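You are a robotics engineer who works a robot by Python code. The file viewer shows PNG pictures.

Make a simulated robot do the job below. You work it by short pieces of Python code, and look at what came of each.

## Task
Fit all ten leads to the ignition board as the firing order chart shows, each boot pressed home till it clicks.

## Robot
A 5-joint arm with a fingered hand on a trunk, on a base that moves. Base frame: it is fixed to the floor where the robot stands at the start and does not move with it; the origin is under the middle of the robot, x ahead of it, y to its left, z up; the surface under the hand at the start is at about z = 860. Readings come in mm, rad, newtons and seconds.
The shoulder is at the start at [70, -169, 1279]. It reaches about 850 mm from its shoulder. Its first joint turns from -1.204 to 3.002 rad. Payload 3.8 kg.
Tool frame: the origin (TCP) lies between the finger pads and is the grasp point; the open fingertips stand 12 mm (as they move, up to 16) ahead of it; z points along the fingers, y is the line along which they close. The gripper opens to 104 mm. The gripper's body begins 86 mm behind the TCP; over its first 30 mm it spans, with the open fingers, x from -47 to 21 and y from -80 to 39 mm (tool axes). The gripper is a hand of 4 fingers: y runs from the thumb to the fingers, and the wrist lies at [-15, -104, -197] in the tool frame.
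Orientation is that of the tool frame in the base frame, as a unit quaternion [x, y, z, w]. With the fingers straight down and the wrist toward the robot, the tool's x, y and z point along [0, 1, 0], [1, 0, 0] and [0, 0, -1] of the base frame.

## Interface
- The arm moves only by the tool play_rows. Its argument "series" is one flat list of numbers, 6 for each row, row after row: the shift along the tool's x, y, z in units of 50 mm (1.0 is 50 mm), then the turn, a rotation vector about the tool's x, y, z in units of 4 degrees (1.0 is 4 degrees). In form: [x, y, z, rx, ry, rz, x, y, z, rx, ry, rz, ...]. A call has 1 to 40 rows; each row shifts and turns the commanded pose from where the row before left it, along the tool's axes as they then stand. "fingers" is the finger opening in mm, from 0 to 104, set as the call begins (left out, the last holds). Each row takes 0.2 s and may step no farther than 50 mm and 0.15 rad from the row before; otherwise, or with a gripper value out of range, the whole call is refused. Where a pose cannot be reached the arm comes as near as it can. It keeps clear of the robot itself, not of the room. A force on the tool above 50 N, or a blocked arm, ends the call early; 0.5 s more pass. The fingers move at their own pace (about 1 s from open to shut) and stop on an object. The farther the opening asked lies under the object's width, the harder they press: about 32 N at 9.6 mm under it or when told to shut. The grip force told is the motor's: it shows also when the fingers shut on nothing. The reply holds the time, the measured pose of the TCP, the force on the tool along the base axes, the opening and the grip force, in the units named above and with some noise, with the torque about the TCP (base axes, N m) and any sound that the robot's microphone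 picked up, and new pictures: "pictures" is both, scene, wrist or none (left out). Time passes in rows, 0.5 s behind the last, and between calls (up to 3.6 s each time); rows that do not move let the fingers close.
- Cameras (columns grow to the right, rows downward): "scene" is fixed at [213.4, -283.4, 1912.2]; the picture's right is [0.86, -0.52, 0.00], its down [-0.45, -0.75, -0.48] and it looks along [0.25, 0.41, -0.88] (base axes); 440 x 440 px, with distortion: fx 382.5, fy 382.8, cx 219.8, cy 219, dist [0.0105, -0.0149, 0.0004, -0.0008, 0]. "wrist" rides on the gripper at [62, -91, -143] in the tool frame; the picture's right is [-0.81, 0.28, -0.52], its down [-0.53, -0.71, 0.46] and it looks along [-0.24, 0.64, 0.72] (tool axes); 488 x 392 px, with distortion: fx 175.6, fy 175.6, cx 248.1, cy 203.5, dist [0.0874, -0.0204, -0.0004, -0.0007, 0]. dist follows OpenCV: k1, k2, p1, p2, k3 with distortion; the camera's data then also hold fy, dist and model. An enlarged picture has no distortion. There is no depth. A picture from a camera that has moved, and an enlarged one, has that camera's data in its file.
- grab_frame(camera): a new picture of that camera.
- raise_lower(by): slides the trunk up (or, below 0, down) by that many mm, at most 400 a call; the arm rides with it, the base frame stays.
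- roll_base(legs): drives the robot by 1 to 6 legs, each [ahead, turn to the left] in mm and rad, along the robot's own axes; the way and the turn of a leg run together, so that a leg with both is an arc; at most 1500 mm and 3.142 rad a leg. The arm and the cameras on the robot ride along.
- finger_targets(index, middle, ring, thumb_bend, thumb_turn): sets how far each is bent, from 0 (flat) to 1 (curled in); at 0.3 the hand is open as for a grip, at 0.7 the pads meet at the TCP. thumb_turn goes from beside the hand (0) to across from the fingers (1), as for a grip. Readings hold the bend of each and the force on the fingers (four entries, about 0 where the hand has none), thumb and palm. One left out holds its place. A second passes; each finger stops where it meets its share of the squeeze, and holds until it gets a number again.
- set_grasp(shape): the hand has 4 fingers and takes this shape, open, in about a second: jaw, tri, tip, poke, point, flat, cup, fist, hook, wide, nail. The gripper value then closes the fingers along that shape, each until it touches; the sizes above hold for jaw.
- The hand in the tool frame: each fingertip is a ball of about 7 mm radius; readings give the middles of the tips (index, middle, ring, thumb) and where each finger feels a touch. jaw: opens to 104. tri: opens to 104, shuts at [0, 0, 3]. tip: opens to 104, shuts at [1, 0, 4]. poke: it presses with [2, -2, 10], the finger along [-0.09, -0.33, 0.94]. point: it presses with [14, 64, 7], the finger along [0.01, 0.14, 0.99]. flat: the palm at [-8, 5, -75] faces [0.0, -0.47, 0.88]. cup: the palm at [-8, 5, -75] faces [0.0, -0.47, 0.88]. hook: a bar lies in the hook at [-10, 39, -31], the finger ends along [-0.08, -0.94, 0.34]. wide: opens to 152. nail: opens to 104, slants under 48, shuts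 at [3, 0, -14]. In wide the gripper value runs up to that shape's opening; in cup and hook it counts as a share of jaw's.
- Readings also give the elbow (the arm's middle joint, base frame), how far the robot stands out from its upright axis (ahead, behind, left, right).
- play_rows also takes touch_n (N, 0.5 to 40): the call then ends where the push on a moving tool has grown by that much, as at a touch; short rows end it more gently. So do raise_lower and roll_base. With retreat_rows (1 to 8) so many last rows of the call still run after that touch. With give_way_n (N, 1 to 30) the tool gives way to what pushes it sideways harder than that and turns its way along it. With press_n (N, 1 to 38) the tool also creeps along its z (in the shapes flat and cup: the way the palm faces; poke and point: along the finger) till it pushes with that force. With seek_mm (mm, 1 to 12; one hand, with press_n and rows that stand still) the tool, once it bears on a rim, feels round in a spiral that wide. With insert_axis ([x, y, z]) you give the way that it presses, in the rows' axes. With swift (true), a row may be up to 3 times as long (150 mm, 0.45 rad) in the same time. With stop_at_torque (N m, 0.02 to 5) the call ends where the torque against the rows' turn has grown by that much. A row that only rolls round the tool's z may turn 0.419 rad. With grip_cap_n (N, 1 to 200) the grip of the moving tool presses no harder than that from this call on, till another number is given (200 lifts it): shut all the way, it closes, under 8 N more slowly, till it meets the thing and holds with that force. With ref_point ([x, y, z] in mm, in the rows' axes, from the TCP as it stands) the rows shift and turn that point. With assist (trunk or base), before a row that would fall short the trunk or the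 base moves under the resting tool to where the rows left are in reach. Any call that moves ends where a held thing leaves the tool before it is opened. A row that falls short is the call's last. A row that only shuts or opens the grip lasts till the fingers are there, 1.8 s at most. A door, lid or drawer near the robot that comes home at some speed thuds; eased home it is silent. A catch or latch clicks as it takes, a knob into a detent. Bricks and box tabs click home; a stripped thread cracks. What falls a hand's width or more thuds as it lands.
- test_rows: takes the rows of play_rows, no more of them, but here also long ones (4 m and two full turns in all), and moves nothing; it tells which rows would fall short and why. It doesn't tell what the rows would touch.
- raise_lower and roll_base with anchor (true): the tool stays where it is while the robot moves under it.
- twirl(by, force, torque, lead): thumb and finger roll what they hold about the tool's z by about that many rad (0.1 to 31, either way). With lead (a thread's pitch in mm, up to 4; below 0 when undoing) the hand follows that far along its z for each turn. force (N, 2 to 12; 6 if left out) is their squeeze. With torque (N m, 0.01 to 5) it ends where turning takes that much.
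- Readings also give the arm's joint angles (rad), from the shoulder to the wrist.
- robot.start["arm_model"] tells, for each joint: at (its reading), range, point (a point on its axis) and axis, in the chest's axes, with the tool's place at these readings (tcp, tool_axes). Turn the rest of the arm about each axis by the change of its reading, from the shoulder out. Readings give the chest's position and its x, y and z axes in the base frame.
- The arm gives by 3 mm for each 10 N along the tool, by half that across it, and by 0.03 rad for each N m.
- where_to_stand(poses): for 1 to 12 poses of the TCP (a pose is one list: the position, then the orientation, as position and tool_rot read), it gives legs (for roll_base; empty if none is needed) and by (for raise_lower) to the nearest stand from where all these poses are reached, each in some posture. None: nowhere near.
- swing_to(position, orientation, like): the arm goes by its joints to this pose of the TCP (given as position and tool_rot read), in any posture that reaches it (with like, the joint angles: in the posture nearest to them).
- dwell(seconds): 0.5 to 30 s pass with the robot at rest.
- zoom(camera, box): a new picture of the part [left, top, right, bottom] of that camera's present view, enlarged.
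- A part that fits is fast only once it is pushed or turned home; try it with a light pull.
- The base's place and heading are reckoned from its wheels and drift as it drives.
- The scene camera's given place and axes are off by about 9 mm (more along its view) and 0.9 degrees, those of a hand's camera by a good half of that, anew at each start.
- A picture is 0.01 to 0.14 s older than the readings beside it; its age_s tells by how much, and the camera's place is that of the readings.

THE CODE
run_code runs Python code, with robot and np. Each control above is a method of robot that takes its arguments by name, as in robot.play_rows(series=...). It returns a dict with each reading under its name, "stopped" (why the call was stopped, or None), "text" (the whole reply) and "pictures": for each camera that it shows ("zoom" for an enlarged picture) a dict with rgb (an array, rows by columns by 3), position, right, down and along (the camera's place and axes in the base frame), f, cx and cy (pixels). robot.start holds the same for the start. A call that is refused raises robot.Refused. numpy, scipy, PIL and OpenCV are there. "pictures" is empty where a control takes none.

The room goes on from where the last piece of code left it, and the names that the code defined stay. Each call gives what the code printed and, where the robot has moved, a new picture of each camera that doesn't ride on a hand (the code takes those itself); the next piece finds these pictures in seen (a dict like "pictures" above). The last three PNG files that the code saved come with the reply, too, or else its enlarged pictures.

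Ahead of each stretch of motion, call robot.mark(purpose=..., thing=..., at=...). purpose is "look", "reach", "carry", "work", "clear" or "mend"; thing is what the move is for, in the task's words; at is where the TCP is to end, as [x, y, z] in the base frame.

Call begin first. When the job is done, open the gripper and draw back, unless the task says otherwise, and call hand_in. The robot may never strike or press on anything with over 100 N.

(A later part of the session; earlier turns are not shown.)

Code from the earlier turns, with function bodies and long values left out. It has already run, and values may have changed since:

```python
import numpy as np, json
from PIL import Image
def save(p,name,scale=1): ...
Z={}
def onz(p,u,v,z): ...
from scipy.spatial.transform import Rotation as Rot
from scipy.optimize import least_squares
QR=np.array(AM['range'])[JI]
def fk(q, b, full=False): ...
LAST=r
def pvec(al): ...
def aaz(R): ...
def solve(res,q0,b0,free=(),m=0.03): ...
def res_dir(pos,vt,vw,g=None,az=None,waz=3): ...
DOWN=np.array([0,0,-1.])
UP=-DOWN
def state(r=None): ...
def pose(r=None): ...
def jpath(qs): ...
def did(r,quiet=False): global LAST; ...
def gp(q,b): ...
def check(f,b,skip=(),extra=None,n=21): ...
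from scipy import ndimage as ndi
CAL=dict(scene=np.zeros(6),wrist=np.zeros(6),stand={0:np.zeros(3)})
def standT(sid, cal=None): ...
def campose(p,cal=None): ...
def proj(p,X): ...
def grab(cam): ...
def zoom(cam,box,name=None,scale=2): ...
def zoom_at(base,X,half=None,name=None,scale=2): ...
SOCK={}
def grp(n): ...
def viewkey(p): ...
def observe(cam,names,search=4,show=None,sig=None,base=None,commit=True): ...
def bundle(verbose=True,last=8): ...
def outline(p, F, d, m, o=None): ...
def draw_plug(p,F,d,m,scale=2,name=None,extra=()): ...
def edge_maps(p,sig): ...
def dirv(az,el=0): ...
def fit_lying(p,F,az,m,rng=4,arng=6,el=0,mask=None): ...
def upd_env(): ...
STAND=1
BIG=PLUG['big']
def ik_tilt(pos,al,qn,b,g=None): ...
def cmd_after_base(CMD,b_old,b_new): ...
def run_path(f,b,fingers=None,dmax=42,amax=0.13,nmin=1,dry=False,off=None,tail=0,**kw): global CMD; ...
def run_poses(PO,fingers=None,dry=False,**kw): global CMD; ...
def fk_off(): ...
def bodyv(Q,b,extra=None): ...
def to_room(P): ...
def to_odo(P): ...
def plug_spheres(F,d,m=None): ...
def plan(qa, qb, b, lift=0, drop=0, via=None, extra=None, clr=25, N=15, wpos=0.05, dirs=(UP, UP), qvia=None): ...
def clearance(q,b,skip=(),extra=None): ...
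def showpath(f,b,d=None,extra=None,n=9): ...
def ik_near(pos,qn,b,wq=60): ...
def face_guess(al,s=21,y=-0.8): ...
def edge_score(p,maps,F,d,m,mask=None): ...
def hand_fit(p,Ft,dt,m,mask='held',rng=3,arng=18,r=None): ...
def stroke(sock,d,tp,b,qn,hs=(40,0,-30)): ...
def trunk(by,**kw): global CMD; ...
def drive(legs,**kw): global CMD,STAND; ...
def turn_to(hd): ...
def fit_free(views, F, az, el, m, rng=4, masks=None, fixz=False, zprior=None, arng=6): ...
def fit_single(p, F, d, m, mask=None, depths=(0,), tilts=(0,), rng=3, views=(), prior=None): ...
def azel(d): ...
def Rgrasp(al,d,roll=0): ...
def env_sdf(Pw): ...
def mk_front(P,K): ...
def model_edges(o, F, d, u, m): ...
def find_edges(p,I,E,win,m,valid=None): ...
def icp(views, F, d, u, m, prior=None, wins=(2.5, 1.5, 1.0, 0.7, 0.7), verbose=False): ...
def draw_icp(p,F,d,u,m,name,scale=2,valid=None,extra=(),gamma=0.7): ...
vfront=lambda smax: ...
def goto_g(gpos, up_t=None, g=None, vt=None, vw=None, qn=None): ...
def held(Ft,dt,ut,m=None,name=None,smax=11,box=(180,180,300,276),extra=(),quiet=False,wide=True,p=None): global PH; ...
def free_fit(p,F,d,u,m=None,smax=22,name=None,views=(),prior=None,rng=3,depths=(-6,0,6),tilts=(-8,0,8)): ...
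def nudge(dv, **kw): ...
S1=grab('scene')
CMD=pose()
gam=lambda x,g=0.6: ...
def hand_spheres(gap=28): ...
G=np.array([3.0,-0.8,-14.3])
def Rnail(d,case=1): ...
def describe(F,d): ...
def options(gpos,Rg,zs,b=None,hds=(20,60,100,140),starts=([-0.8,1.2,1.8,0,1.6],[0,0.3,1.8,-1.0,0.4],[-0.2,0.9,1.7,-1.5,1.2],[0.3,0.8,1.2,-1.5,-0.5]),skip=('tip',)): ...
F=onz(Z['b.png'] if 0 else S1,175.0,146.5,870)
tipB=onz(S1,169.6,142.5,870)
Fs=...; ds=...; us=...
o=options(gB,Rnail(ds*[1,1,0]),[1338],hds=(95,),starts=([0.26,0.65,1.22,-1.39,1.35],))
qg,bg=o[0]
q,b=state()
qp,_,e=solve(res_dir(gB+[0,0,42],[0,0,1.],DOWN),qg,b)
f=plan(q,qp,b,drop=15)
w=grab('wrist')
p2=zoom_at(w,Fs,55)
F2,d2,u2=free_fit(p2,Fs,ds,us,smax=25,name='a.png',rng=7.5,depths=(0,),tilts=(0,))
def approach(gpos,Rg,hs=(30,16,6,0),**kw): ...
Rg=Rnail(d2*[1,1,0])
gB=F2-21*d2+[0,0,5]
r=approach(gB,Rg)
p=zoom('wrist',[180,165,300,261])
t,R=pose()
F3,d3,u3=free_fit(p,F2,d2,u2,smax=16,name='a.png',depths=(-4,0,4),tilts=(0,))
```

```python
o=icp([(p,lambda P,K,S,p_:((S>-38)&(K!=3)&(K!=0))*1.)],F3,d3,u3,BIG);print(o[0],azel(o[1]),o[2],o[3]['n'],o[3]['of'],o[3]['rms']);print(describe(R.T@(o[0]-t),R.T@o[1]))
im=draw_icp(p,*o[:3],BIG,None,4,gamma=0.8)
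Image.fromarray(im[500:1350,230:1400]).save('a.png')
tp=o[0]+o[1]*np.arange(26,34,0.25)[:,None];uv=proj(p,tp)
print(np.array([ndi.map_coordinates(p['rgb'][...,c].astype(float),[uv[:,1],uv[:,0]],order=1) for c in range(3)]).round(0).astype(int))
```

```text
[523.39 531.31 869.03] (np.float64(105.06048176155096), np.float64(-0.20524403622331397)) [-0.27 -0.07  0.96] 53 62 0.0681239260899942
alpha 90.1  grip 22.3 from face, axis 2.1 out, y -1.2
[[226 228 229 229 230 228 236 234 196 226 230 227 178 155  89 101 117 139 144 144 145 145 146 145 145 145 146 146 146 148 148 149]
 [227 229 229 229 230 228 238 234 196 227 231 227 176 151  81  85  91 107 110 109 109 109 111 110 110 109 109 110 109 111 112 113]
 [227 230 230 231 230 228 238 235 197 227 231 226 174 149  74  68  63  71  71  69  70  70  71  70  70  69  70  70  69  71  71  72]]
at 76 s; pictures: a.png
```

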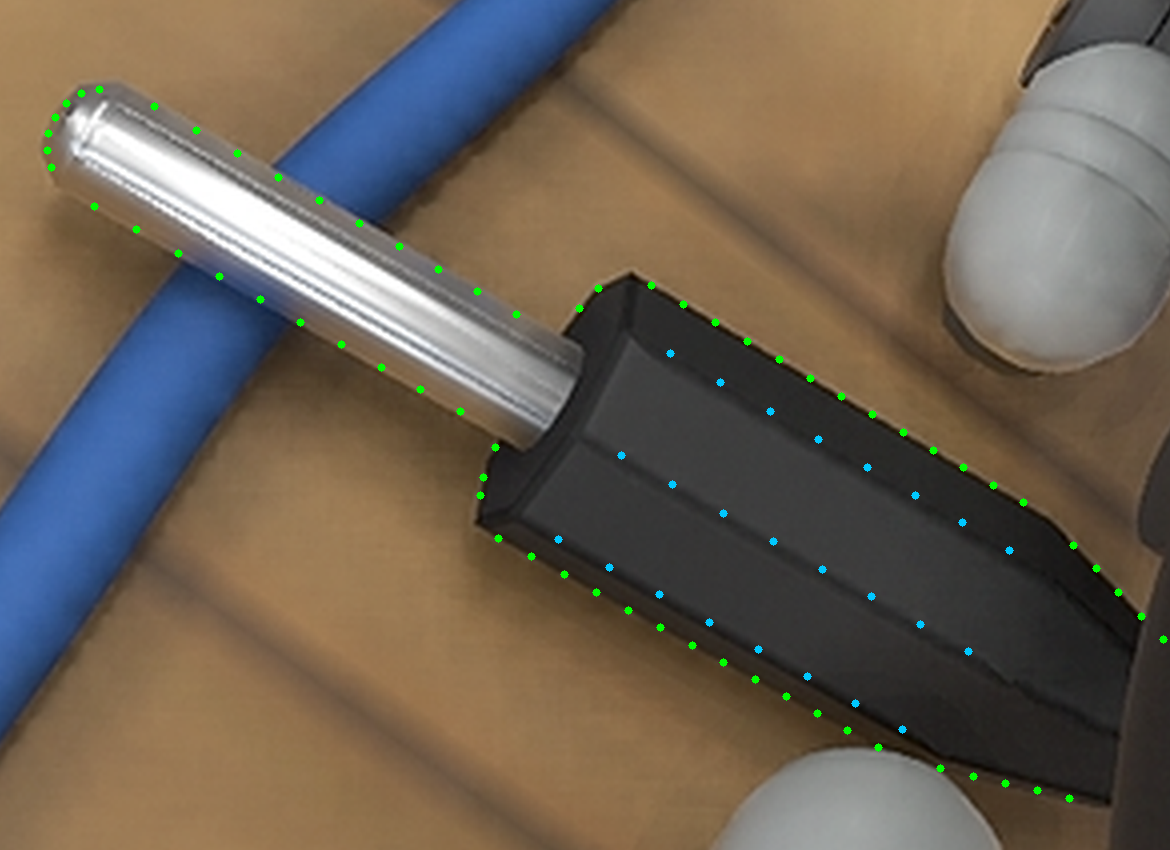

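```python
F3,d3,u3=o[:3]
t,R=pose();HP=(R.T@(F3-t)+[0,0,1.5],R.T@d3,R.T@u3)
robot.mark(purpose='work',thing='first blue lead, far boot',at=np.round(t).tolist())
r=nudge([0,0,1.5],fingers=0,grip_cap_n=14)
r=did(robot.play_rows(series=[0]*18));print(r['finger forces'],r['fingertips'])
BOX=(180,165,300,261)
HP=held(*HP,name='a.png',box=BOX)
```

```text
t76 pos[531.2 508.1 860.3] q[ 0.3   0.64  1.18 -1.32  1.25] base(0.3 1.2 92.67deg z1338.2) F[-0.5, -0.2, 0.5] gap21.4 ff0.0 | STOP: None ["joints allow a turn about the tool's z of: [0.0, 0.0]"]
   rows 1 err [0.02 0.99 0.59] [-0.   -0.   -0.32]
t78 pos[531.4 508.2 860.6] q[ 0.3   0.64  1.18 -1.32  1.25] base(0.3 1.1 92.66deg z1338.3) F[0.5, -0.3, 0.6] gap8.3 ff14.0 | STOP: None ['mean force: [0.07, -0.24, 0.45]', 'touch: [[-0.6, 6.1, -9.3], -, -, [0.5, -8.9, -9.2]]', "joints allow a turn about the tool's z of: [0.0, 0.0]"]
[12.8, 0.1, 0.1, 0.0, 12.3, 0.0] [[2.7, 10.7, -13.2], [-9.3, -4.1, -54.3], [-24.8, -7.2, -60.6], [2.7, -15.5, -13.3]]
alpha 87.6  grip 22.1 from face, axis 6.3 out, y -1.3 (mid -2.4) dy 0.070 roll -17 tilt 87.3 fit 49/64 tip 7 0.09 tip [54.66  2.31 -5.83]
at 78 s; pictures: scene, a.png
```

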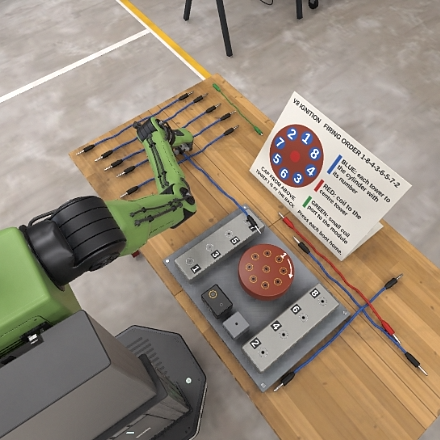

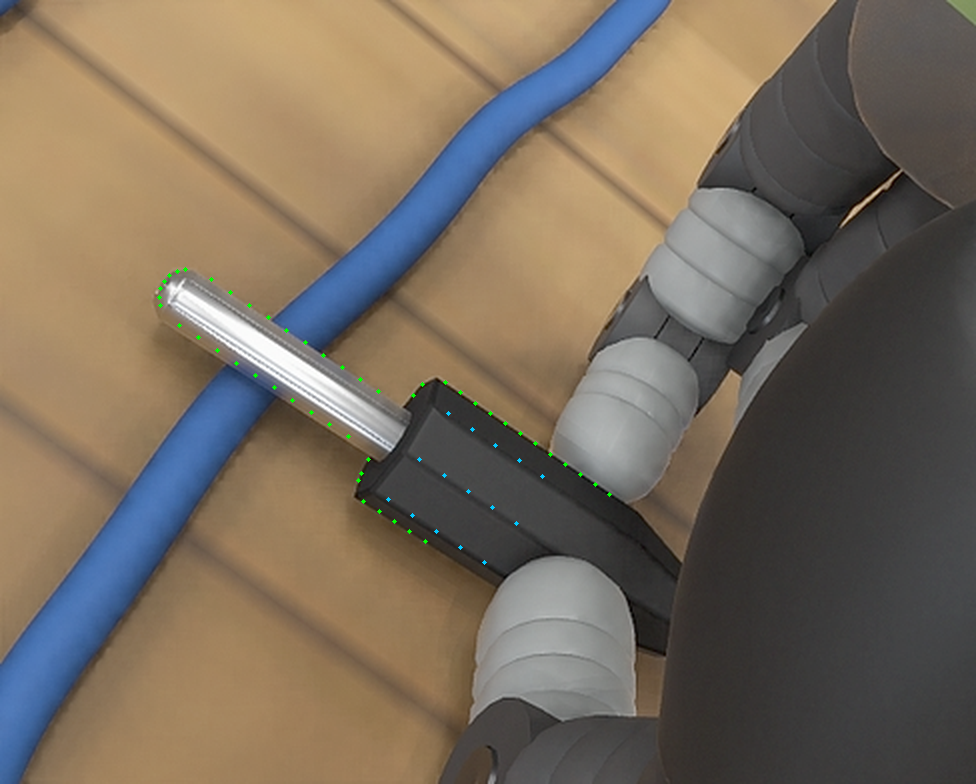

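```python
q,b=state();g0=gp(q,b);F1,d1,_=HP;EX=plug_spheres(F1,d1)
qm,_,e=solve(res_dir(g0+[-25,-15,150],[0,0,1.],DOWN),q,b);print(qm,e,aaz(fk(qm,b)[1]))
f=plan(q,qm,b,lift=25,extra=EX,wpos=0.1);showpath(f,b,d1,EX,5)
robot.mark(purpose='carry',thing='first blue lead to tower 1',at=(SOCK['t1']+[0,0,22]).round(0).tolist())
r=run_path(f,b,dmax=22,amax=0.1);print(r['finger forces'],r['fingertips'])
HP=held(*HP,name='a.png',box=BOX)
zoom('scene',[110,80,290,260],'b.png',1.5)
```

```text
[ 0.43  0.72  1.52 -1.98  1.44] 2.9967030516604636e-06 -8.514676803597446
0.00 [530. 511. 874.] [-0.15  0.99 -0.05] [ 0.3   0.64  1.18 -1.32  1.25] (-0.3, 'plug', 'table')
0.25 [529. 510. 901.] [-0.03  1.   -0.02] [ 0.32  0.66  1.24 -1.45  1.35] (26.5, 'plug', 'table')
0.50 [524. 508. 936.] [ 0.07  1.   -0.03] [ 0.35  0.68  1.33 -1.61  1.4 ] (61.9, 'plug', 'table')
0.75 [515. 504. 980.] [ 0.14  0.99 -0.04] [ 0.39  0.7   1.42 -1.8   1.43] (105.6, 'plug', 'table')
1.00 [ 505.  496. 1024.] [ 0.22  0.98 -0.04] [ 0.43  0.72  1.52 -1.98  1.44] (142.2, 'elbow', 'bankL')
t81 pos[ 504.6  492.9 1010.8] q[ 0.44  0.72  1.51 -1.98  1.44] base(0.3 1.3 92.66deg z1338.2) F[0.2, -1.4, -1.0] gap8.2 ff14.0 | STOP: None ['touch: [[-0.7, 5.7, -9.7], -, -, [0.3, -9.3, -9.5]]', "joints allow a turn about the tool's z of: [0.0, 0.0]"]
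   rows 9 err [-0.81 -0.51  0.82] [ 0.22 -0.26 -0.24]
[12.7, 0.1, 0.0, 0.1, 12.9, 0.0] [[2.7, 10.7, -13.2], [-9.2, -2.5, -59.5], [-24.5, -4.3, -66.6], [2.9, -15.0, -15.3]]
alpha 92.2  grip 22.3 from face, axis 4.6 out, y 0.1 (mid -2.2) dy 0.013 roll -21 tilt 91.9 fit 59/63 tip 7 0.07 tip [ 55.42   0.74 -11.71]
at 81 s; pictures: scene, a.png, b.png
```

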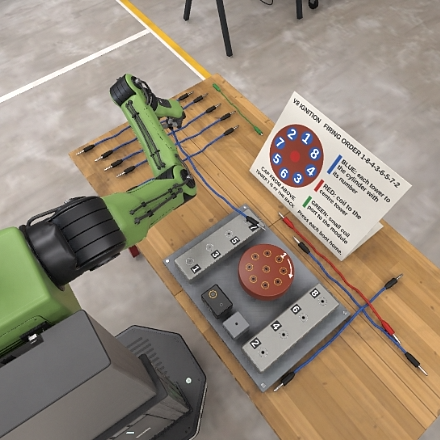

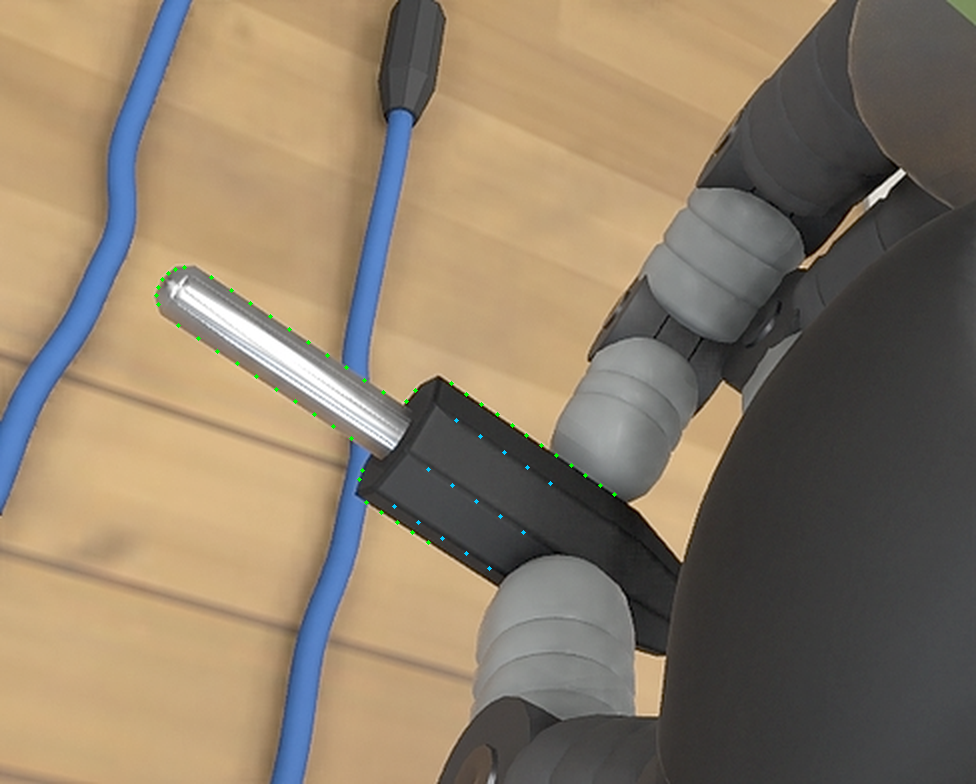

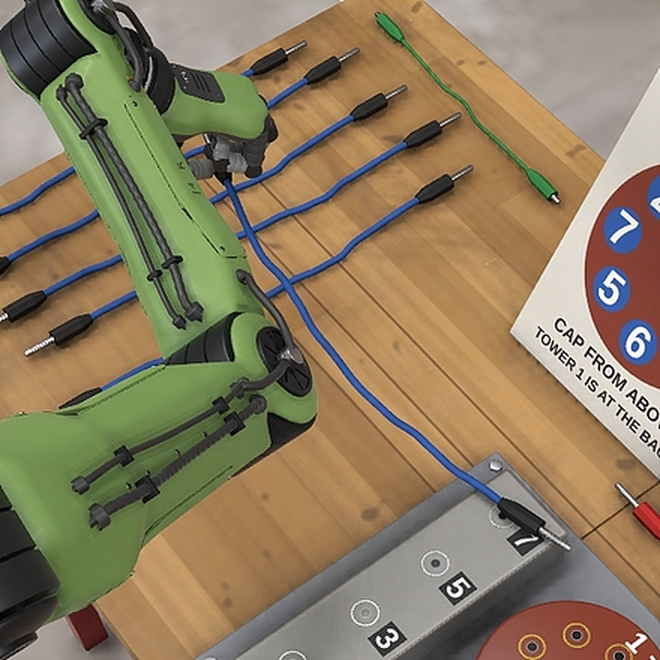

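```python
q,b=state();XD=np.array([1.,0,0]);TP=np.array([55.,-1,-10]);EX=plug_spheres(np.array([25.,-1,-10]),XD)
for z in(1400,1480):
  for hd in(26,32,36,40,44):
    bb=np.array([b[0],b[1],np.radians(hd),z]);o=stroke(to_odo(SOCK['t1']),XD,TP,bb,[-0.3,0.3,2.0,0,-1.0],hs=(35,0,-18))
    print(z,hd,' | '.join('%s a%.0f e%.0f'%(np.round(x[0],2),x[2],x[1]) for x in(o[0],o[2])),clearance(o[2][0],bb),'elbow',fk(o[2][0],bb,True)[2][2].round(0))
```

```text
1400 26 [-0.32  0.27  1.9  -0.   -1.31] a31 e0 | [-0.29  0.21  1.7   0.17 -1.37] a29 e0 (3.0, 'cam', 'mod') elbow [ 109. -212. 1073.]
1400 32 [-0.43  0.61  1.84  0.24 -1.03] a48 e0 | [-0.38  0.43  1.68  0.3  -1.17] a42 e0 (9.4, 'cam', 'bankR') elbow [ 152. -272. 1103.]
1400 36 [-0.5   0.81  1.72  0.52 -0.88] a63 e0 | [-0.44  0.59  1.62  0.46 -1.05] a52 e0 (-13.3, 'cam', 'bankR') elbow [ 191. -302. 1132.]
1400 40 [-0.54  0.94  1.58  0.79 -0.81] a75 e0 | [-0.49  0.71  1.53  0.66 -0.96] a62 e0 (-19.1, 'cam', 'bankR') elbow [ 233. -315. 1160.]
1400 44 [-0.58  1.01  1.45  1.01 -0.78] a85 e0 | [-0.53  0.81  1.41  0.86 -0.9 ] a72 e0 (-19.1, 'cam', 'bankR') elbow [ 271. -313. 1182.]
1480 26 [-0.26  0.18  1.58  0.25 -1.39] a29 e0 | [-0.19  0.14  1.33  0.44 -1.43] a28 e0 (1.4, 'cam', 'mod') elbow [ 127. -179. 1144.]
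1480 32 [-0.34  0.37  1.58  0.36 -1.22] a40 e0 | [-0.26  0.28  1.33  0.51 -1.3 ] a36 e0 (10.4, 'cam', 'mod') elbow [ 153. -215. 1158.]
1480 36 [-0.4   0.5   1.53  0.49 -1.11] a48 e0 | [-0.31  0.38  1.31  0.59 -1.21] a43 e0 (6.6, 'cam', 'bankR') elbow [ 175. -236. 1170.]
1480 40 [-0.45  0.62  1.46  0.65 -1.02] a57 e0 | [-0.35  0.47  1.26  0.7  -1.14] a50 e0 (-9.2, 'cam', 'bankR') elbow [ 202. -250. 1185.]
1480 44 [-0.49  0.71  1.36  0.82 -0.96] a66 e0 | [-0.39  0.54  1.19  0.83 -1.07] a57 e0 (-19.1, 'cam', 'bankR') elbow [ 230. -256. 1200.]
at 81 s; pictures: none, as the robot has not moved
```

```python
r=trunk(140)
q,b=state()
def ik_cons(pos,qn,b,extra_res,wq=25):
    def f(q):
        t,R=fk(q,b);return np.r_[t+R@G-pos,extra_res(t,R),wq*(q-qn)*0.1]
    return least_squares(f,np.clip(qn,QR[:,0]+.061,QR[:,1]-.061),bounds=(QR[:,0]+.06,QR[:,1]-.06),max_nfev=60).x
a_=b[2]-np.radians(37);ph=np.array([600*np.cos(a_),600*np.sin(a_),1265.])
qh=ik_cons(ph,0.5*q+0.5*np.array([-0.35,0.4,1.7,0.3,-1.2]),b,lambda t,R:[100*R[2,0]]);print(qh,gp(qh,b),fk(qh,b)[1])
f=plan(q,qh,b,extra=EX,wpos=0.1);showpath(f,b,XD,EX,5)
r=run_path(f,b,dmax=25,amax=0.11);print(r['finger forces'],r['fingertips'])
HP=held(*HP,name='a.png',box=BOX)
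```

```text
t83 pos[ 505.2  495.5 1148.8] q[ 0.44  0.72  1.51 -1.98  1.44] base(1.1 1.9 92.67deg z1479.1) F[-0.1, 0.6, -0.1] gap8.7 ff14.3 | STOP: None ['touch: [[0.3, 5.4, -8.6], -, -, [1.3, -9.4, -8.9]]']
[ 0.03  0.81  2.38 -1.54  0.93] [ 338.4   495.5  1264.98] [[-0.87  0.44  0.23]
 [ 0.5   0.77  0.4 ]
 [-0.    0.46 -0.89]]
0.00 [ 505.  498. 1164.] [ 0.14  0.99 -0.01] [ 0.44  0.72  1.51 -1.98  1.44] (238.9, 'finger', 'chart')
0.25 [ 466.  500. 1188.] [-0.19  0.98  0.04] [ 0.3   0.73  1.81 -1.91  1.29] (257.7, 'elbow', 'bankL')
0.50 [ 423.  499. 1213.] [-0.48  0.88  0.06] [ 0.19  0.76  2.05 -1.82  1.16] (249.5, 'elbow', 'bankL')
0.75 [ 381.  498. 1239.] [-0.71  0.7   0.04] [ 0.1   0.78  2.24 -1.69  1.04] (248.6, 'elbow', 'bankL')
1.00 [ 338.  496. 1265.] [-0.87  0.5  -0.  ] [ 0.03  0.81  2.38 -1.54  0.93] (247.2, 'elbow', 'cap')
t86 pos[ 342.9  501.3 1251.8] q[ 0.04  0.8   2.38 -1.55  0.92] base(0.7 1.6 92.67deg z1479.2) F[1.4, -0.1, 0.0] gap8.7 ff13.5 | STOP: None ['touch: [[-0.4, 6.2, -9.7], -, -, [1.2, -8.6, -9.6]]', "joints allow a turn about the tool's z of: [0.0, 0.0]"]
   rows 13 err [-1.69  1.01 -0.82] [ 0.3  -0.07  0.17]
[12.9, 0.1, 0.1, 0.0, 13.5, 0.0] [[2.7, 10.7, -13.2], [-9.2, -2.5, -59.5], [-24.5, -4.3, -66.6], [2.9, -14.9, -14.3]]
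alpha 95.8  grip 19.1 from face, axis 2.5 out, y -1.3 (mid -2.1) dy 0.012 roll -19 tilt 95.4 fit 59/64 tip 7 0.10 tip [ 52.06  -0.68 -16.75]
at 86 s; pictures: scene, a.png
```

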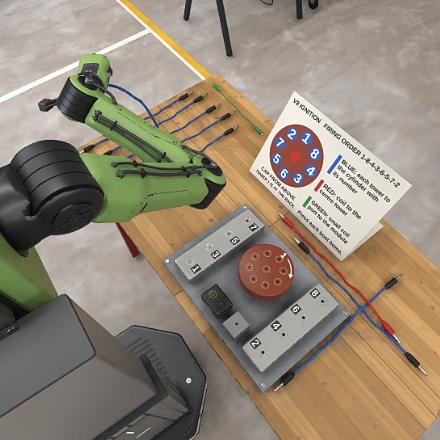

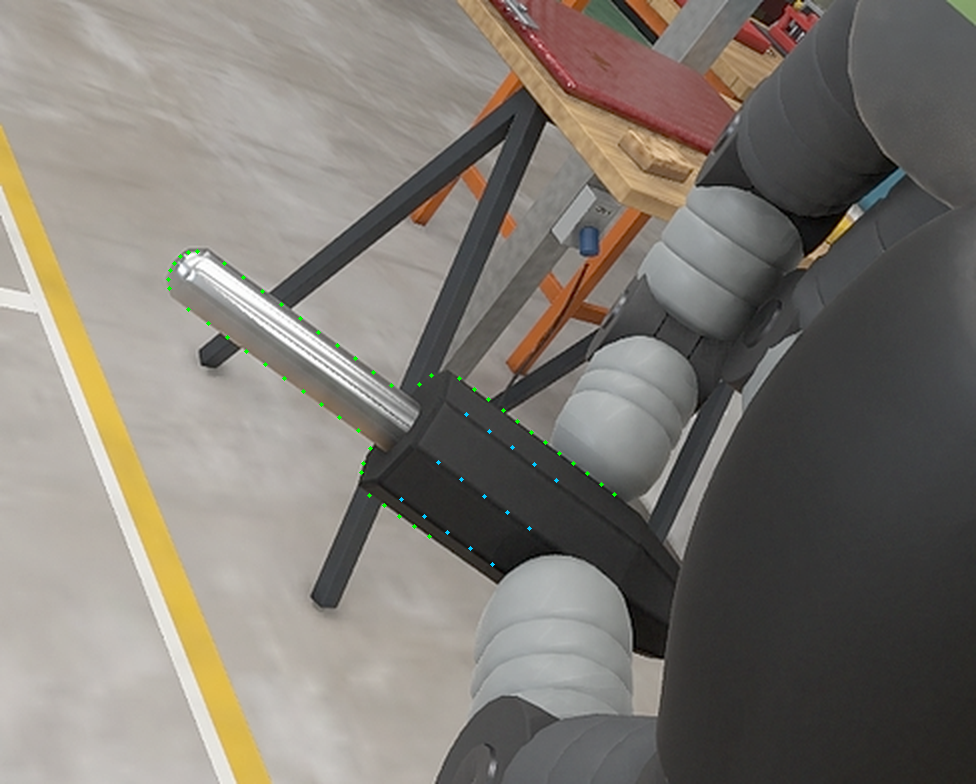

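```python
r=turn_to(53);print(r['finger forces'],r['fingertips'])
HP=held(*HP,name='a.png',box=BOX,wide=False)
zoom('scene',[110,70,310,270],'b.png',1.5)
```

```text
t92 pos[ 581.6  171.  1250.6] q[ 0.04  0.8   2.38 -1.55  0.93] base(0.7 1.7 53.44deg z1479.2) F[0.0, 0.0, 0.5] gap8.9 ff13.6 | STOP: None ['touch: [[-0.3, 5.6, -9.2], -, -, [0.5, -9.1, -9.7]]']
[13.5, 0.1, 0.1, 0.0, 14.0, 0.0] [[2.7, 10.7, -13.2], [-9.2, -2.5, -59.5], [-24.5, -4.3, -66.6], [2.1, -15.4, -15.0]]
alpha 97.2  grip 20.4 from face, axis 0.6 out, y 0.4 (mid -2.4) dy -0.008 roll -23 tilt 96.3 fit 54/56 tip 7 0.06 tip [ 53.05  -0.01 -20.  ]
at 93 s; pictures: scene, a.png, b.png
```

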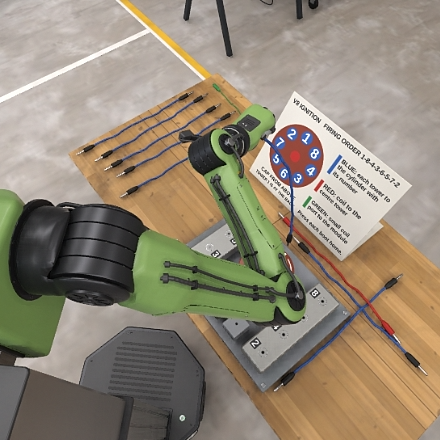

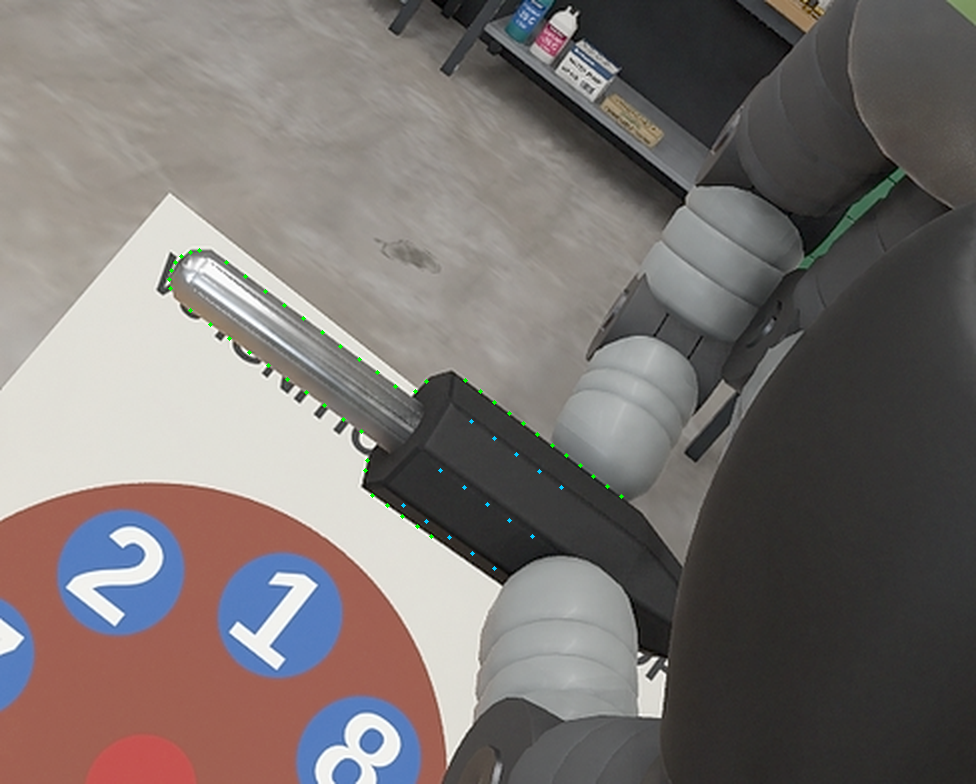

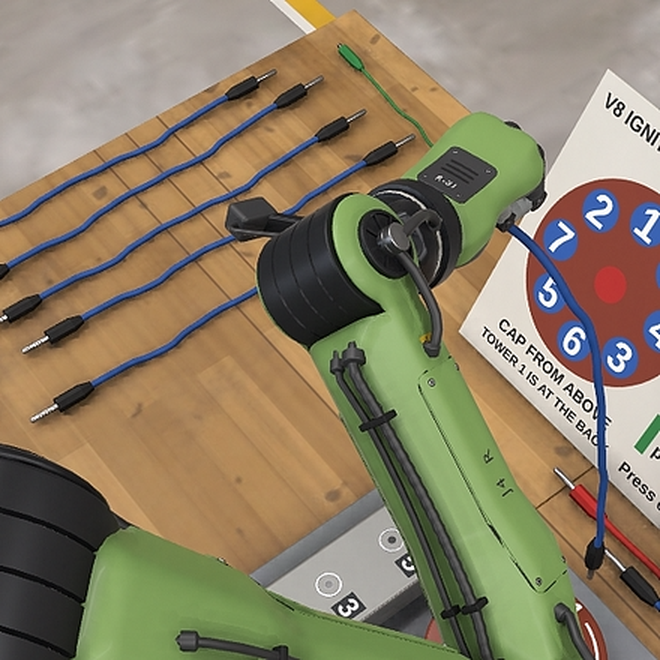

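```python
q,b=state();g0=gp(q,b);print(g0,azel(-fk(q,b)[1][:,0]))
W_=[];qq=q
for pos,(az,el) in(((570,175,1265),(-25,18)),((555,185,1260),(25,32)),((545,185,1240),(72,45)),((540,170,1150),(85,55)),((535,165,1075),(85,62))):
    qq,_,e=solve(res_dir(np.array(pos,float),-XD,dirv(az,el)),qq,b);W_.append(qq);print(qq,round(e,1),round(aaz(fk(qq,b)[1])),clearance(qq,b))
```

```text
[ 574.14  171.24 1264.95] (np.float64(-69.08642542577962), np.float64(0.03019048606950158))
[-0.48  1.73  2.27 -0.72  1.35] 18.8 52 (289.3, 'tip', 'chart')
[-0.43  1.59  1.77  0.63  0.66] 0.0 104 (284.0, 'tip', 'chart')
[-0.61  1.93  1.8   0.63  0.19] 0.0 115 (280.6, 'tip', 'chart')
[-0.7   1.59  2.03  0.04 -0.32] 13.7 89 (215.7, 'tip', 'bankL')
[-0.4   0.55  2.01 -0.47 -1.27] 0.0 53 (120.3, 'cam', 'cap')
at 93 s; pictures: none, as the robot has not moved
```

```python
qe=qq
def ik_soft(pos,rd,qn,b,wp=0.25,wd=120,wq=40):
    def f(q):
        t,R=fk(q,b);return np.r_[wp*(t+R@G-pos)*[1,1,3],wd*(-R[:,0]-rd),wq*(q-qn)]
    return least_squares(f,qn,bounds=(QR[:,0]+.06,QR[:,1]-.06),max_nfev=60).x
qa=ik_soft(np.array([560,170,1255.]),dirv(10,28),np.array([-0.05,0.72,2.33,-1.2,-0.2]),b)
qb=ik_soft(np.array([550,180,1215.]),dirv(75,45),np.array([-0.15,0.62,2.3,-0.9,-1.2]),b)
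f=jpath([q,qa,qb,qe])
for s in np.linspace(0,1,11):
    t,R=fk(f(s),b);print('%.1f'%s,(t+R@G).round(0),np.round(azel(-R[:,0])),f(s),clearance(f(s),b))
```

```text
0.0 [ 574.  171. 1265.] [-69.   0.] [ 0.04  0.8   2.38 -1.55  0.93] (244.0, 'elbow', 'cap')
0.1 [ 581.  172. 1254.] [-66.  13.] [ 0.2   0.66  2.29 -1.73  0.54] (214.2, 'elbow', 'cap')
0.2 [ 572.  183. 1248.] [-55.  22.] [ 0.33  0.53  2.22 -1.88  0.16] (204.0, 'elbow', 'cap')
0.3 [ 560.  195. 1248.] [-37.  29.] [ 0.42  0.44  2.17 -1.99 -0.2 ] (205.9, 'elbow', 'cap')
0.4 [ 555.  196. 1246.] [-16.  35.] [ 0.43  0.4   2.16 -2.01 -0.53] (205.3, 'upper', 'cap')
0.5 [ 563.  182. 1238.] [ 7. 42.] [ 0.36  0.42  2.19 -1.93 -0.83] (198.6, 'upper', 'cap')
0.6 [ 575.  159. 1231.] [36. 49.] [ 0.18  0.52  2.27 -1.74 -1.07] (197.2, 'elbow', 'cap')
0.7 [ 573.  152. 1221.] [68. 50.] [-0.03  0.62  2.33 -1.46 -1.24] (211.3, 'elbow', 'bankR')
0.8 [ 562.  162. 1192.] [86. 50.] [-0.2   0.66  2.31 -1.14 -1.32] (220.2, 'elbow', 'bankR')
0.9 [ 551.  170. 1140.] [91. 55.] [-0.31  0.62  2.18 -0.81 -1.32] (184.0, 'finger', 'bankL')
1.0 [ 535.  165. 1075.] [85. 62.] [-0.4   0.55  2.01 -0.47 -1.27] (120.3, 'cam', 'cap')
at 93 s; pictures: none, as the robot has not moved
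```

```python
qa2=0.8*qa+0.2*np.array([-0.05,0.72,2.33,-1.2,-0.2])
f=jpath([q,qa2,qb,qe]);print(check(f,b))
r=run_path(f,b,dmax=22,amax=0.1);print(r['finger forces'],r['fingertips'])
HP=held(*HP,name='a.png',box=BOX)
zoom('scene',[130,90,330,290],'b.png',1.5)
w=grab('wrist');save(w,'c.png',1.5)
```

```text
(((120.3, 'cam', 'cap'), np.float64(1.0)), np.float64(0.13))
t103 pos[ 545.   171.5 1072.9] q[-0.4   0.54  2.01 -0.47 -1.27] base(0.3 0.7 53.47deg z1478.4) F[0.0, -0.4, -0.4] gap8.5 ff14.0 | STOP: None ['touch: [[0.1, 5.2, -8.8], -, -, [1.0, -9.0, -11.4]]', "joints allow a turn about the tool's z of: [0.0, 0.0]"]
   rows 31 err [-3.35  0.52 -1.71] [ 0.02  0.12 -0.02]
[12.8, 0.0, 0.0, 0.0, 13.1, 0.0] [[2.7, 10.7, -13.2], [-9.2, -2.5, -59.5], [-24.5, -4.3, -66.6], [2.2, -14.4, -15.1]]
alpha 71.7  grip 23.3 from face, axis 1.7 out, y 1.8 (mid -1.9) dy 0.261 roll -22 tilt 11.9 fit 37/57 tip 6 0.11 tip [50.62 15.74  3.38]
at 103 s; pictures: scene, a.png, b.png, c.png
```

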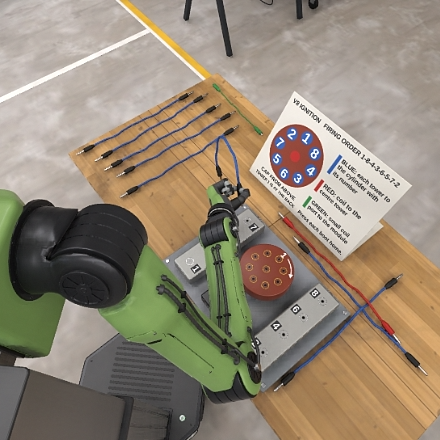

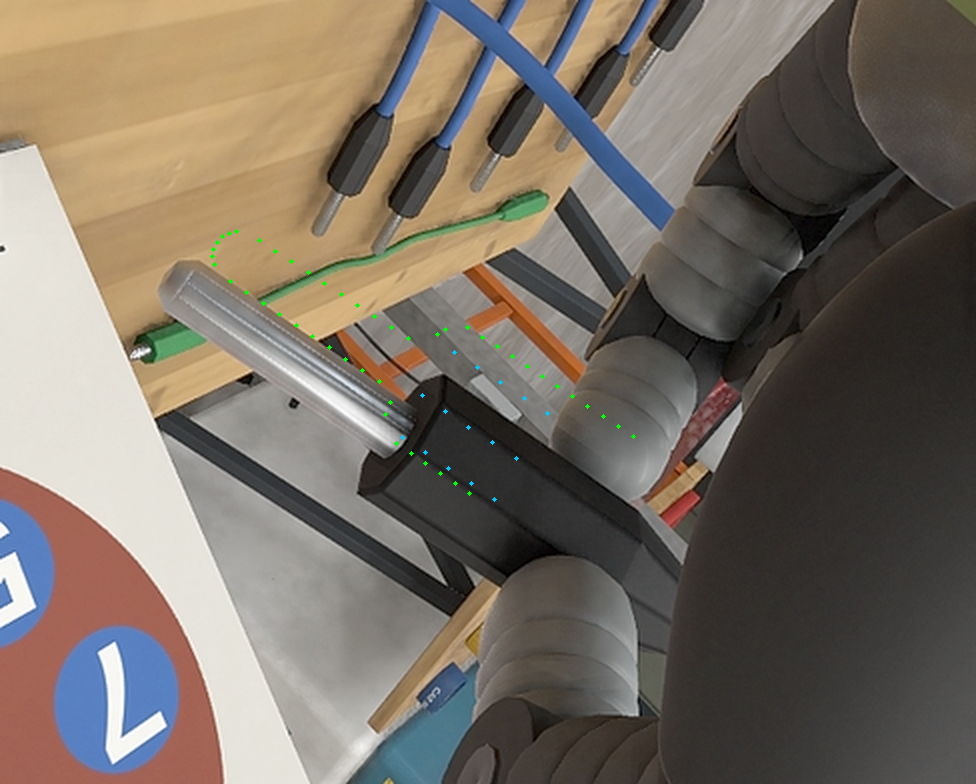

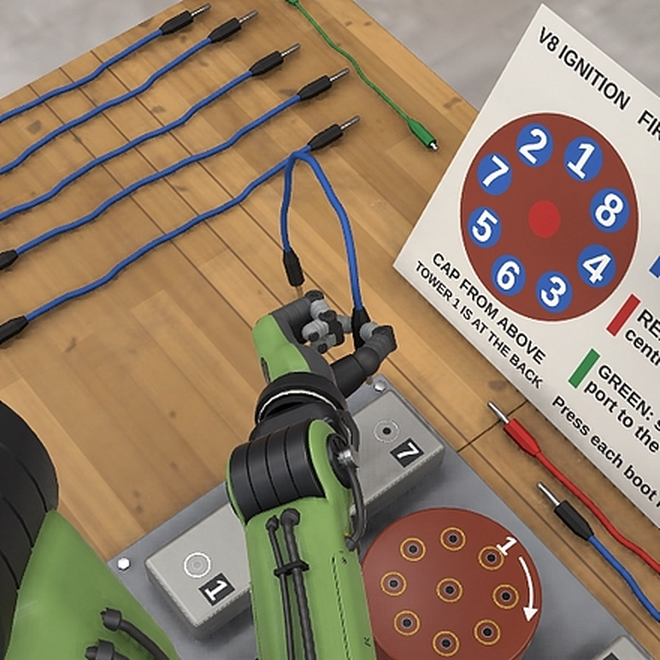

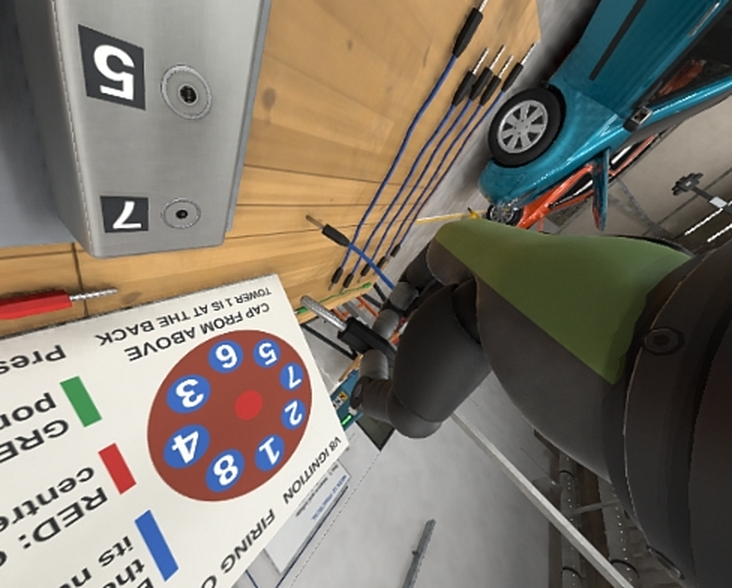

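```python
r=turn_to(33);print(r['finger forces'],r['fingertips'])
w=grab('wrist');save(w,'a.png',1.5)
o=observe('wrist',['t1','t2','t3','t4','t5','t6','t7','t8','tc','c7','c5'],9,'b.png',commit=False,base=w)
for n,v in o.items(): print(n,v[0]-SOCK[n],round(v[2],2))
```

```text
t104 pos[ 570.7  -30.9 1073.9] q[-0.4   0.54  2.01 -0.47 -1.27] base(0.3 1.5 33.05deg z1478.4) F[0.1, 0.6, -0.7] gap8.8 ff13.4 | STOP: None ['touch: [[-0.4, 6.4, -9.2], -, -, [1.2, -8.8, -10.8]]']
[13.4, 0.0, 0.0, 0.1, 13.5, 0.0] [[2.7, 10.7, -13.2], [-9.2, -2.5, -59.5], [-24.5, -4.3, -66.6], [2.2, -14.4, -15.1]]
t1 [ 1.7  -2.53  0.  ] 5.77
t2 [ 1.76 -2.52  0.  ] 5.5
t3 [ 1.24 -2.02  0.  ] 5.49
t4 [ 1.3  -2.35  0.  ] 5.29
t5 [ 1.68 -1.9   0.  ] 6.03
t6 [ 1.42 -1.81  0.  ] 6.11
t7 [ 1.85 -2.21  0.  ] 5.5
t8 [ 1.49 -2.49  0.  ] 5.1
tc [ 1.53 -2.28  0.  ] 5.85
c7 [ 2.5  -2.93  0.  ] 6.18
c5 [ 2.48 -2.3   0.  ] 5.96
at 105 s; pictures: scene, a.png, b.png
```

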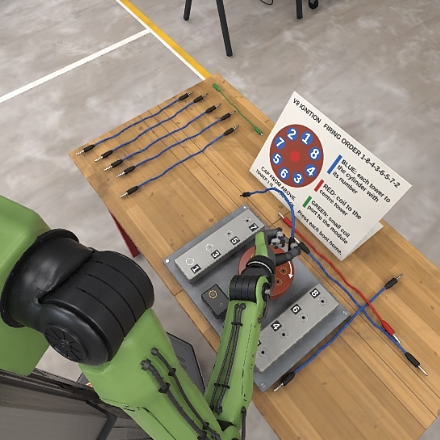

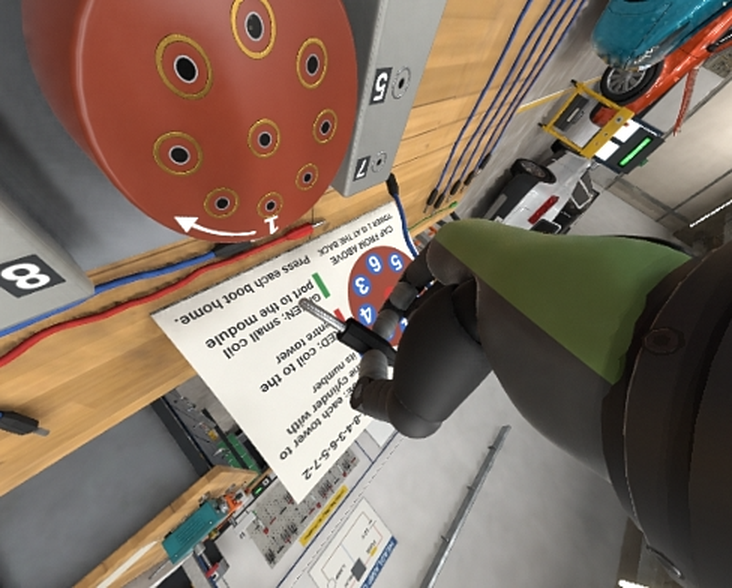

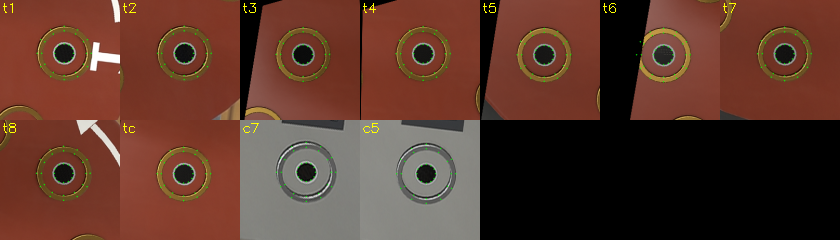

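```python
_me=model_edges
def model_edges(o,F,d,u,m):
    E=_me(o,F,d,u,m)
    if (o-F)@d>0.08*np.linalg.norm(o-F):
        n=np.cross(d,F-o);n/=np.linalg.norm(n);w_=(o-F)-d*((o-F)@d);w_/=np.linalg.norm(w_);X=[]
        for a in np.linspace(-.8,.8,7):
            r_=w_*np.cos(a)+n*np.sin(a);X.append((F+r_*m['rp'],np.cross(d,r_),d,6,0))
        E=[np.concatenate([e,np.array(x)]) for e,x in zip(E,zip(*X))]
    return E
def find_edges(p,I,E,win,m,valid=None):
    P,T,Nh,K,S=E;uv=proj(p,np.vstack([P,P+T/np.linalg.norm(T,axis=1)[:,None]*.5,P+Nh*.5]));n=len(P);a=uv[:n];t=uv[n:2*n]-a;t/=np.linalg.norm(t,axis=1)[:,None]+1e-9
    nn=np.c_[-t[:,1],t[:,0]];nn*=np.sign(((uv[2*n:]-a)*nn).sum(1)+1e-9)[:,None]
    o,R=campose(p);k=p['f']/((P[0]-o)@R[:,2]);off=np.arange(-win*k-1.5,win*k+1.6,0.5);ts=np.linspace(-.5,.5,5)*k
    pts=a[:,None,None]+nn[:,None,None]*off[None,:,None,None]+t[:,None,None]*(ts[None,None,:]*np.array([1.2,1.2,1.2,.4,.4,2.5,.4])[K][:,None,None])[...,None]
    prof=np.stack([ndi.map_coordinates(I[...,c],[pts[...,1],pts[...,0]],order=1,mode='nearest').mean(2) for c in range(3)],-1)
    g=ndi.gaussian_filter1d(prof,1.6,axis=1,order=1)*2
    boot=(K==1)|(K==2)|(K==4)|(K==6)
    if m.get('dark',True): sb=np.maximum(g.sum(-1)/3,0)
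    else: sb=np.linalg.norm(g,axis=-1)/1.73
    ch=g-g.mean(-1,keepdims=True)
    sp=np.linalg.norm(ch,axis=-1)*1.0+np.minimum(np.abs(g.mean(-1)),6)*0.45+np.abs(g.mean(-1))*.03
    sc=np.where(boot[:,None],sb,np.where((K==5)[:,None],np.abs(g.mean(-1))*3,sp))*np.exp(-(off/(win*k))**2*.5)
    i=np.clip(sc[:,3:-3].argmax(1)+3,3,len(off)-4);r=np.arange(n);y0,y1,y2=sc[r,i-1],sc[r,i],sc[r,i+1]
    dx=np.clip(.5*(y0-y2)/(y0-2*y1+y2-1e-9),-1,1);sh=off[i]+dx*.5
    w=np.clip(y1/3,0,1)*((i>3)&(i<len(off)-4))*np.array([.6,1,1,.9,1.5,.45,1.2])[K]
    H,W=I.shape[:2];w=w*((a[:,0]>3)&(a[:,0]<W-4)&(a[:,1]>3)&(a[:,1]<H-4))
    if valid is not None: w=w*valid(P,K,S,p)
    return a+nn*sh[:,None],nn,w,k
def heldn(HP,m=None,name=None,box=(190,172,290,252),extra=(),quiet=False,p=None,sprior=1.0):
    # plug in the nail grip
    m=m or BIG;t,R=pose();B,o=standT(STAND);t=B@t+o;R=B@R;p=p or zoom('wrist',box);Ft,dt,ut=HP
    ft=np.array(LAST['fingertips']);ym=(ft[0,1]+ft[3,1])/2;O=campose(p)[0]
    def pr(F,d,u):
        Fl,dl=R.T@(F-t),R.T@d;c=Fl-dl*(Fl[0]-3)/dl[0]
        return np.r_[(c[1]-ym-0.5)/1.5,(c[2]+10.5)/2.5,dl[1]/.12,dl[2]/.12]*sprior
    def vv(P,K,S,p):
        L=(P-t)@R;uv=proj(p,P);ok=np.ones(len(P),bool)
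        for c,r_ in((ft[3],8.8),(ft[3]+[0,-8,-2],9),([0,-30,-62],21)):
            C=R@np.array(c,float)+t;v=P-O;v/=np.linalg.norm(v,axis=1)[:,None];ok&=np.linalg.norm(np.cross(C-O,v),axis=1)>r_
        return ok*(L[:,0]>-9)*1.
    best=None;sc_=lambda i:i['n']+i['ntip']-60*i['rms'];nom=(np.array([Ft[0],ym+.5,-10.5]),XD)
    for F0,d0 in((Ft,dt),nom,(nom[0]+[2,0,0],XD),(nom[0]-[2,0,0],XD),(nom[0]+[0,1,-1.5],pvec(95)),(nom[0]+[0,-1,1.5],pvec(85))):
      for rl in(0,15,30):
        F,d,u,inf=icp([(p,vv)],R@F0+t,R@d0,R@Rot.from_rotvec(d0*np.radians(rl)).apply(ut),m,pr,(2,1.2,.8,.6,.6))
        K=inf['D'][0][1][3];inf['ntip']=int(((K==3)&(np.abs(inf['raw'][0])<.3)&(inf['D'][0][4]>.2)).sum())
        if best is None or sc_(inf)>sc_(best[3]): best=(F,d,u,inf)
        if best[3]['n']>.88*best[3]['of'] and best[3]['ntip']>5: break
      if best[3]['n']>.88*best[3]['of'] and best[3]['ntip']>5: break
    F,d,u,inf=best
    if name: draw_icp(p,F,d,u,m,name,valid=vv,extra=extra)
    Ft,dt,ut=R.T@(F-t),R.T@d,R.T@u;global PH,PINF;PH=p;PINF=inf
    if not quiet: print(describe(Ft,dt),'(mid %.1f) dy %.3f roll %.0f tilt %.1f fit %d/%d tip %d %.2f'%(ym,dt[1],np.degrees(np.arcsin(ut[1])),np.degrees(np.arccos(-d[2])),inf['n'],inf['of'],inf['ntip'],inf['rms']),'tip',Ft+m['pin']*dt)
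    return Ft,dt,ut
HP=(np.array([24.,-1,-11]),XD,Rot.from_rotvec([-.38,0,0]).apply([0,0,-1.]))
HP=heldn(HP,name='a.png')
for sp in(0.1,0.1): _=heldn(HP,sprior=sp)
E=PINF['D'][0][1];w_=PINF['D'][0][4]
for k in range(7): print(k,np.round(PINF['raw'][0][(E[3]==k)&(w_>.2)],2))
```

```text
alpha 93.3  grip 21.6 from face, axis 5.4 out, y -1.3 (mid -1.9) dy -0.027 roll -20 tilt 31.1 fit 71/73 tip 7 0.07 tip [ 54.81  -2.68 -11.9 ]
alpha 93.4  grip 21.6 from face, axis 5.4 out, y -1.3 (mid -1.9) dy -0.028 roll -20 tilt 31.2 fit 70/72 tip 7 0.07 tip [ 54.81  -2.7  -11.95]
alpha 93.4  grip 21.6 from face, axis 5.4 out, y -1.3 (mid -1.9) dy -0.028 roll -20 tilt 31.2 fit 70/72 tip 7 0.07 tip [ 54.81  -2.71 -11.97]
0 [-0.06 -0.05 -0.12 -0.11 -0.05 -0.06 -0.09 -0.08 -0.08 -0.08 -0.07 -0.06 -0.08 -0.1  -0.11 -0.11 -0.11 -0.11 -0.06 -0.1 ]
1 [ 0.03  0.01 -0.    0.   -0.01  0.01  0.01  0.03 -0.03 -0.02 -0.   -0.   -0.01 -0.01 -0.   -0.   -0.    0.   -0.04]
2 []
3 [-0.06 -0.08  0.09  0.07  0.07 -0.09 -0.03]
4 [-0.02 -0.    0.06]
5 [ 0.04  0.12 -0.01  0.14  0.11  0.13 -0.09 -0.09 -0.1  -0.1  -0.1  -0.01  0.01  0.02  0.03 -0.38]
6 [-0.4  -0.09 -0.01  0.01  0.04  0.04 -0.04]
at 105 s; pictures: a.png
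```

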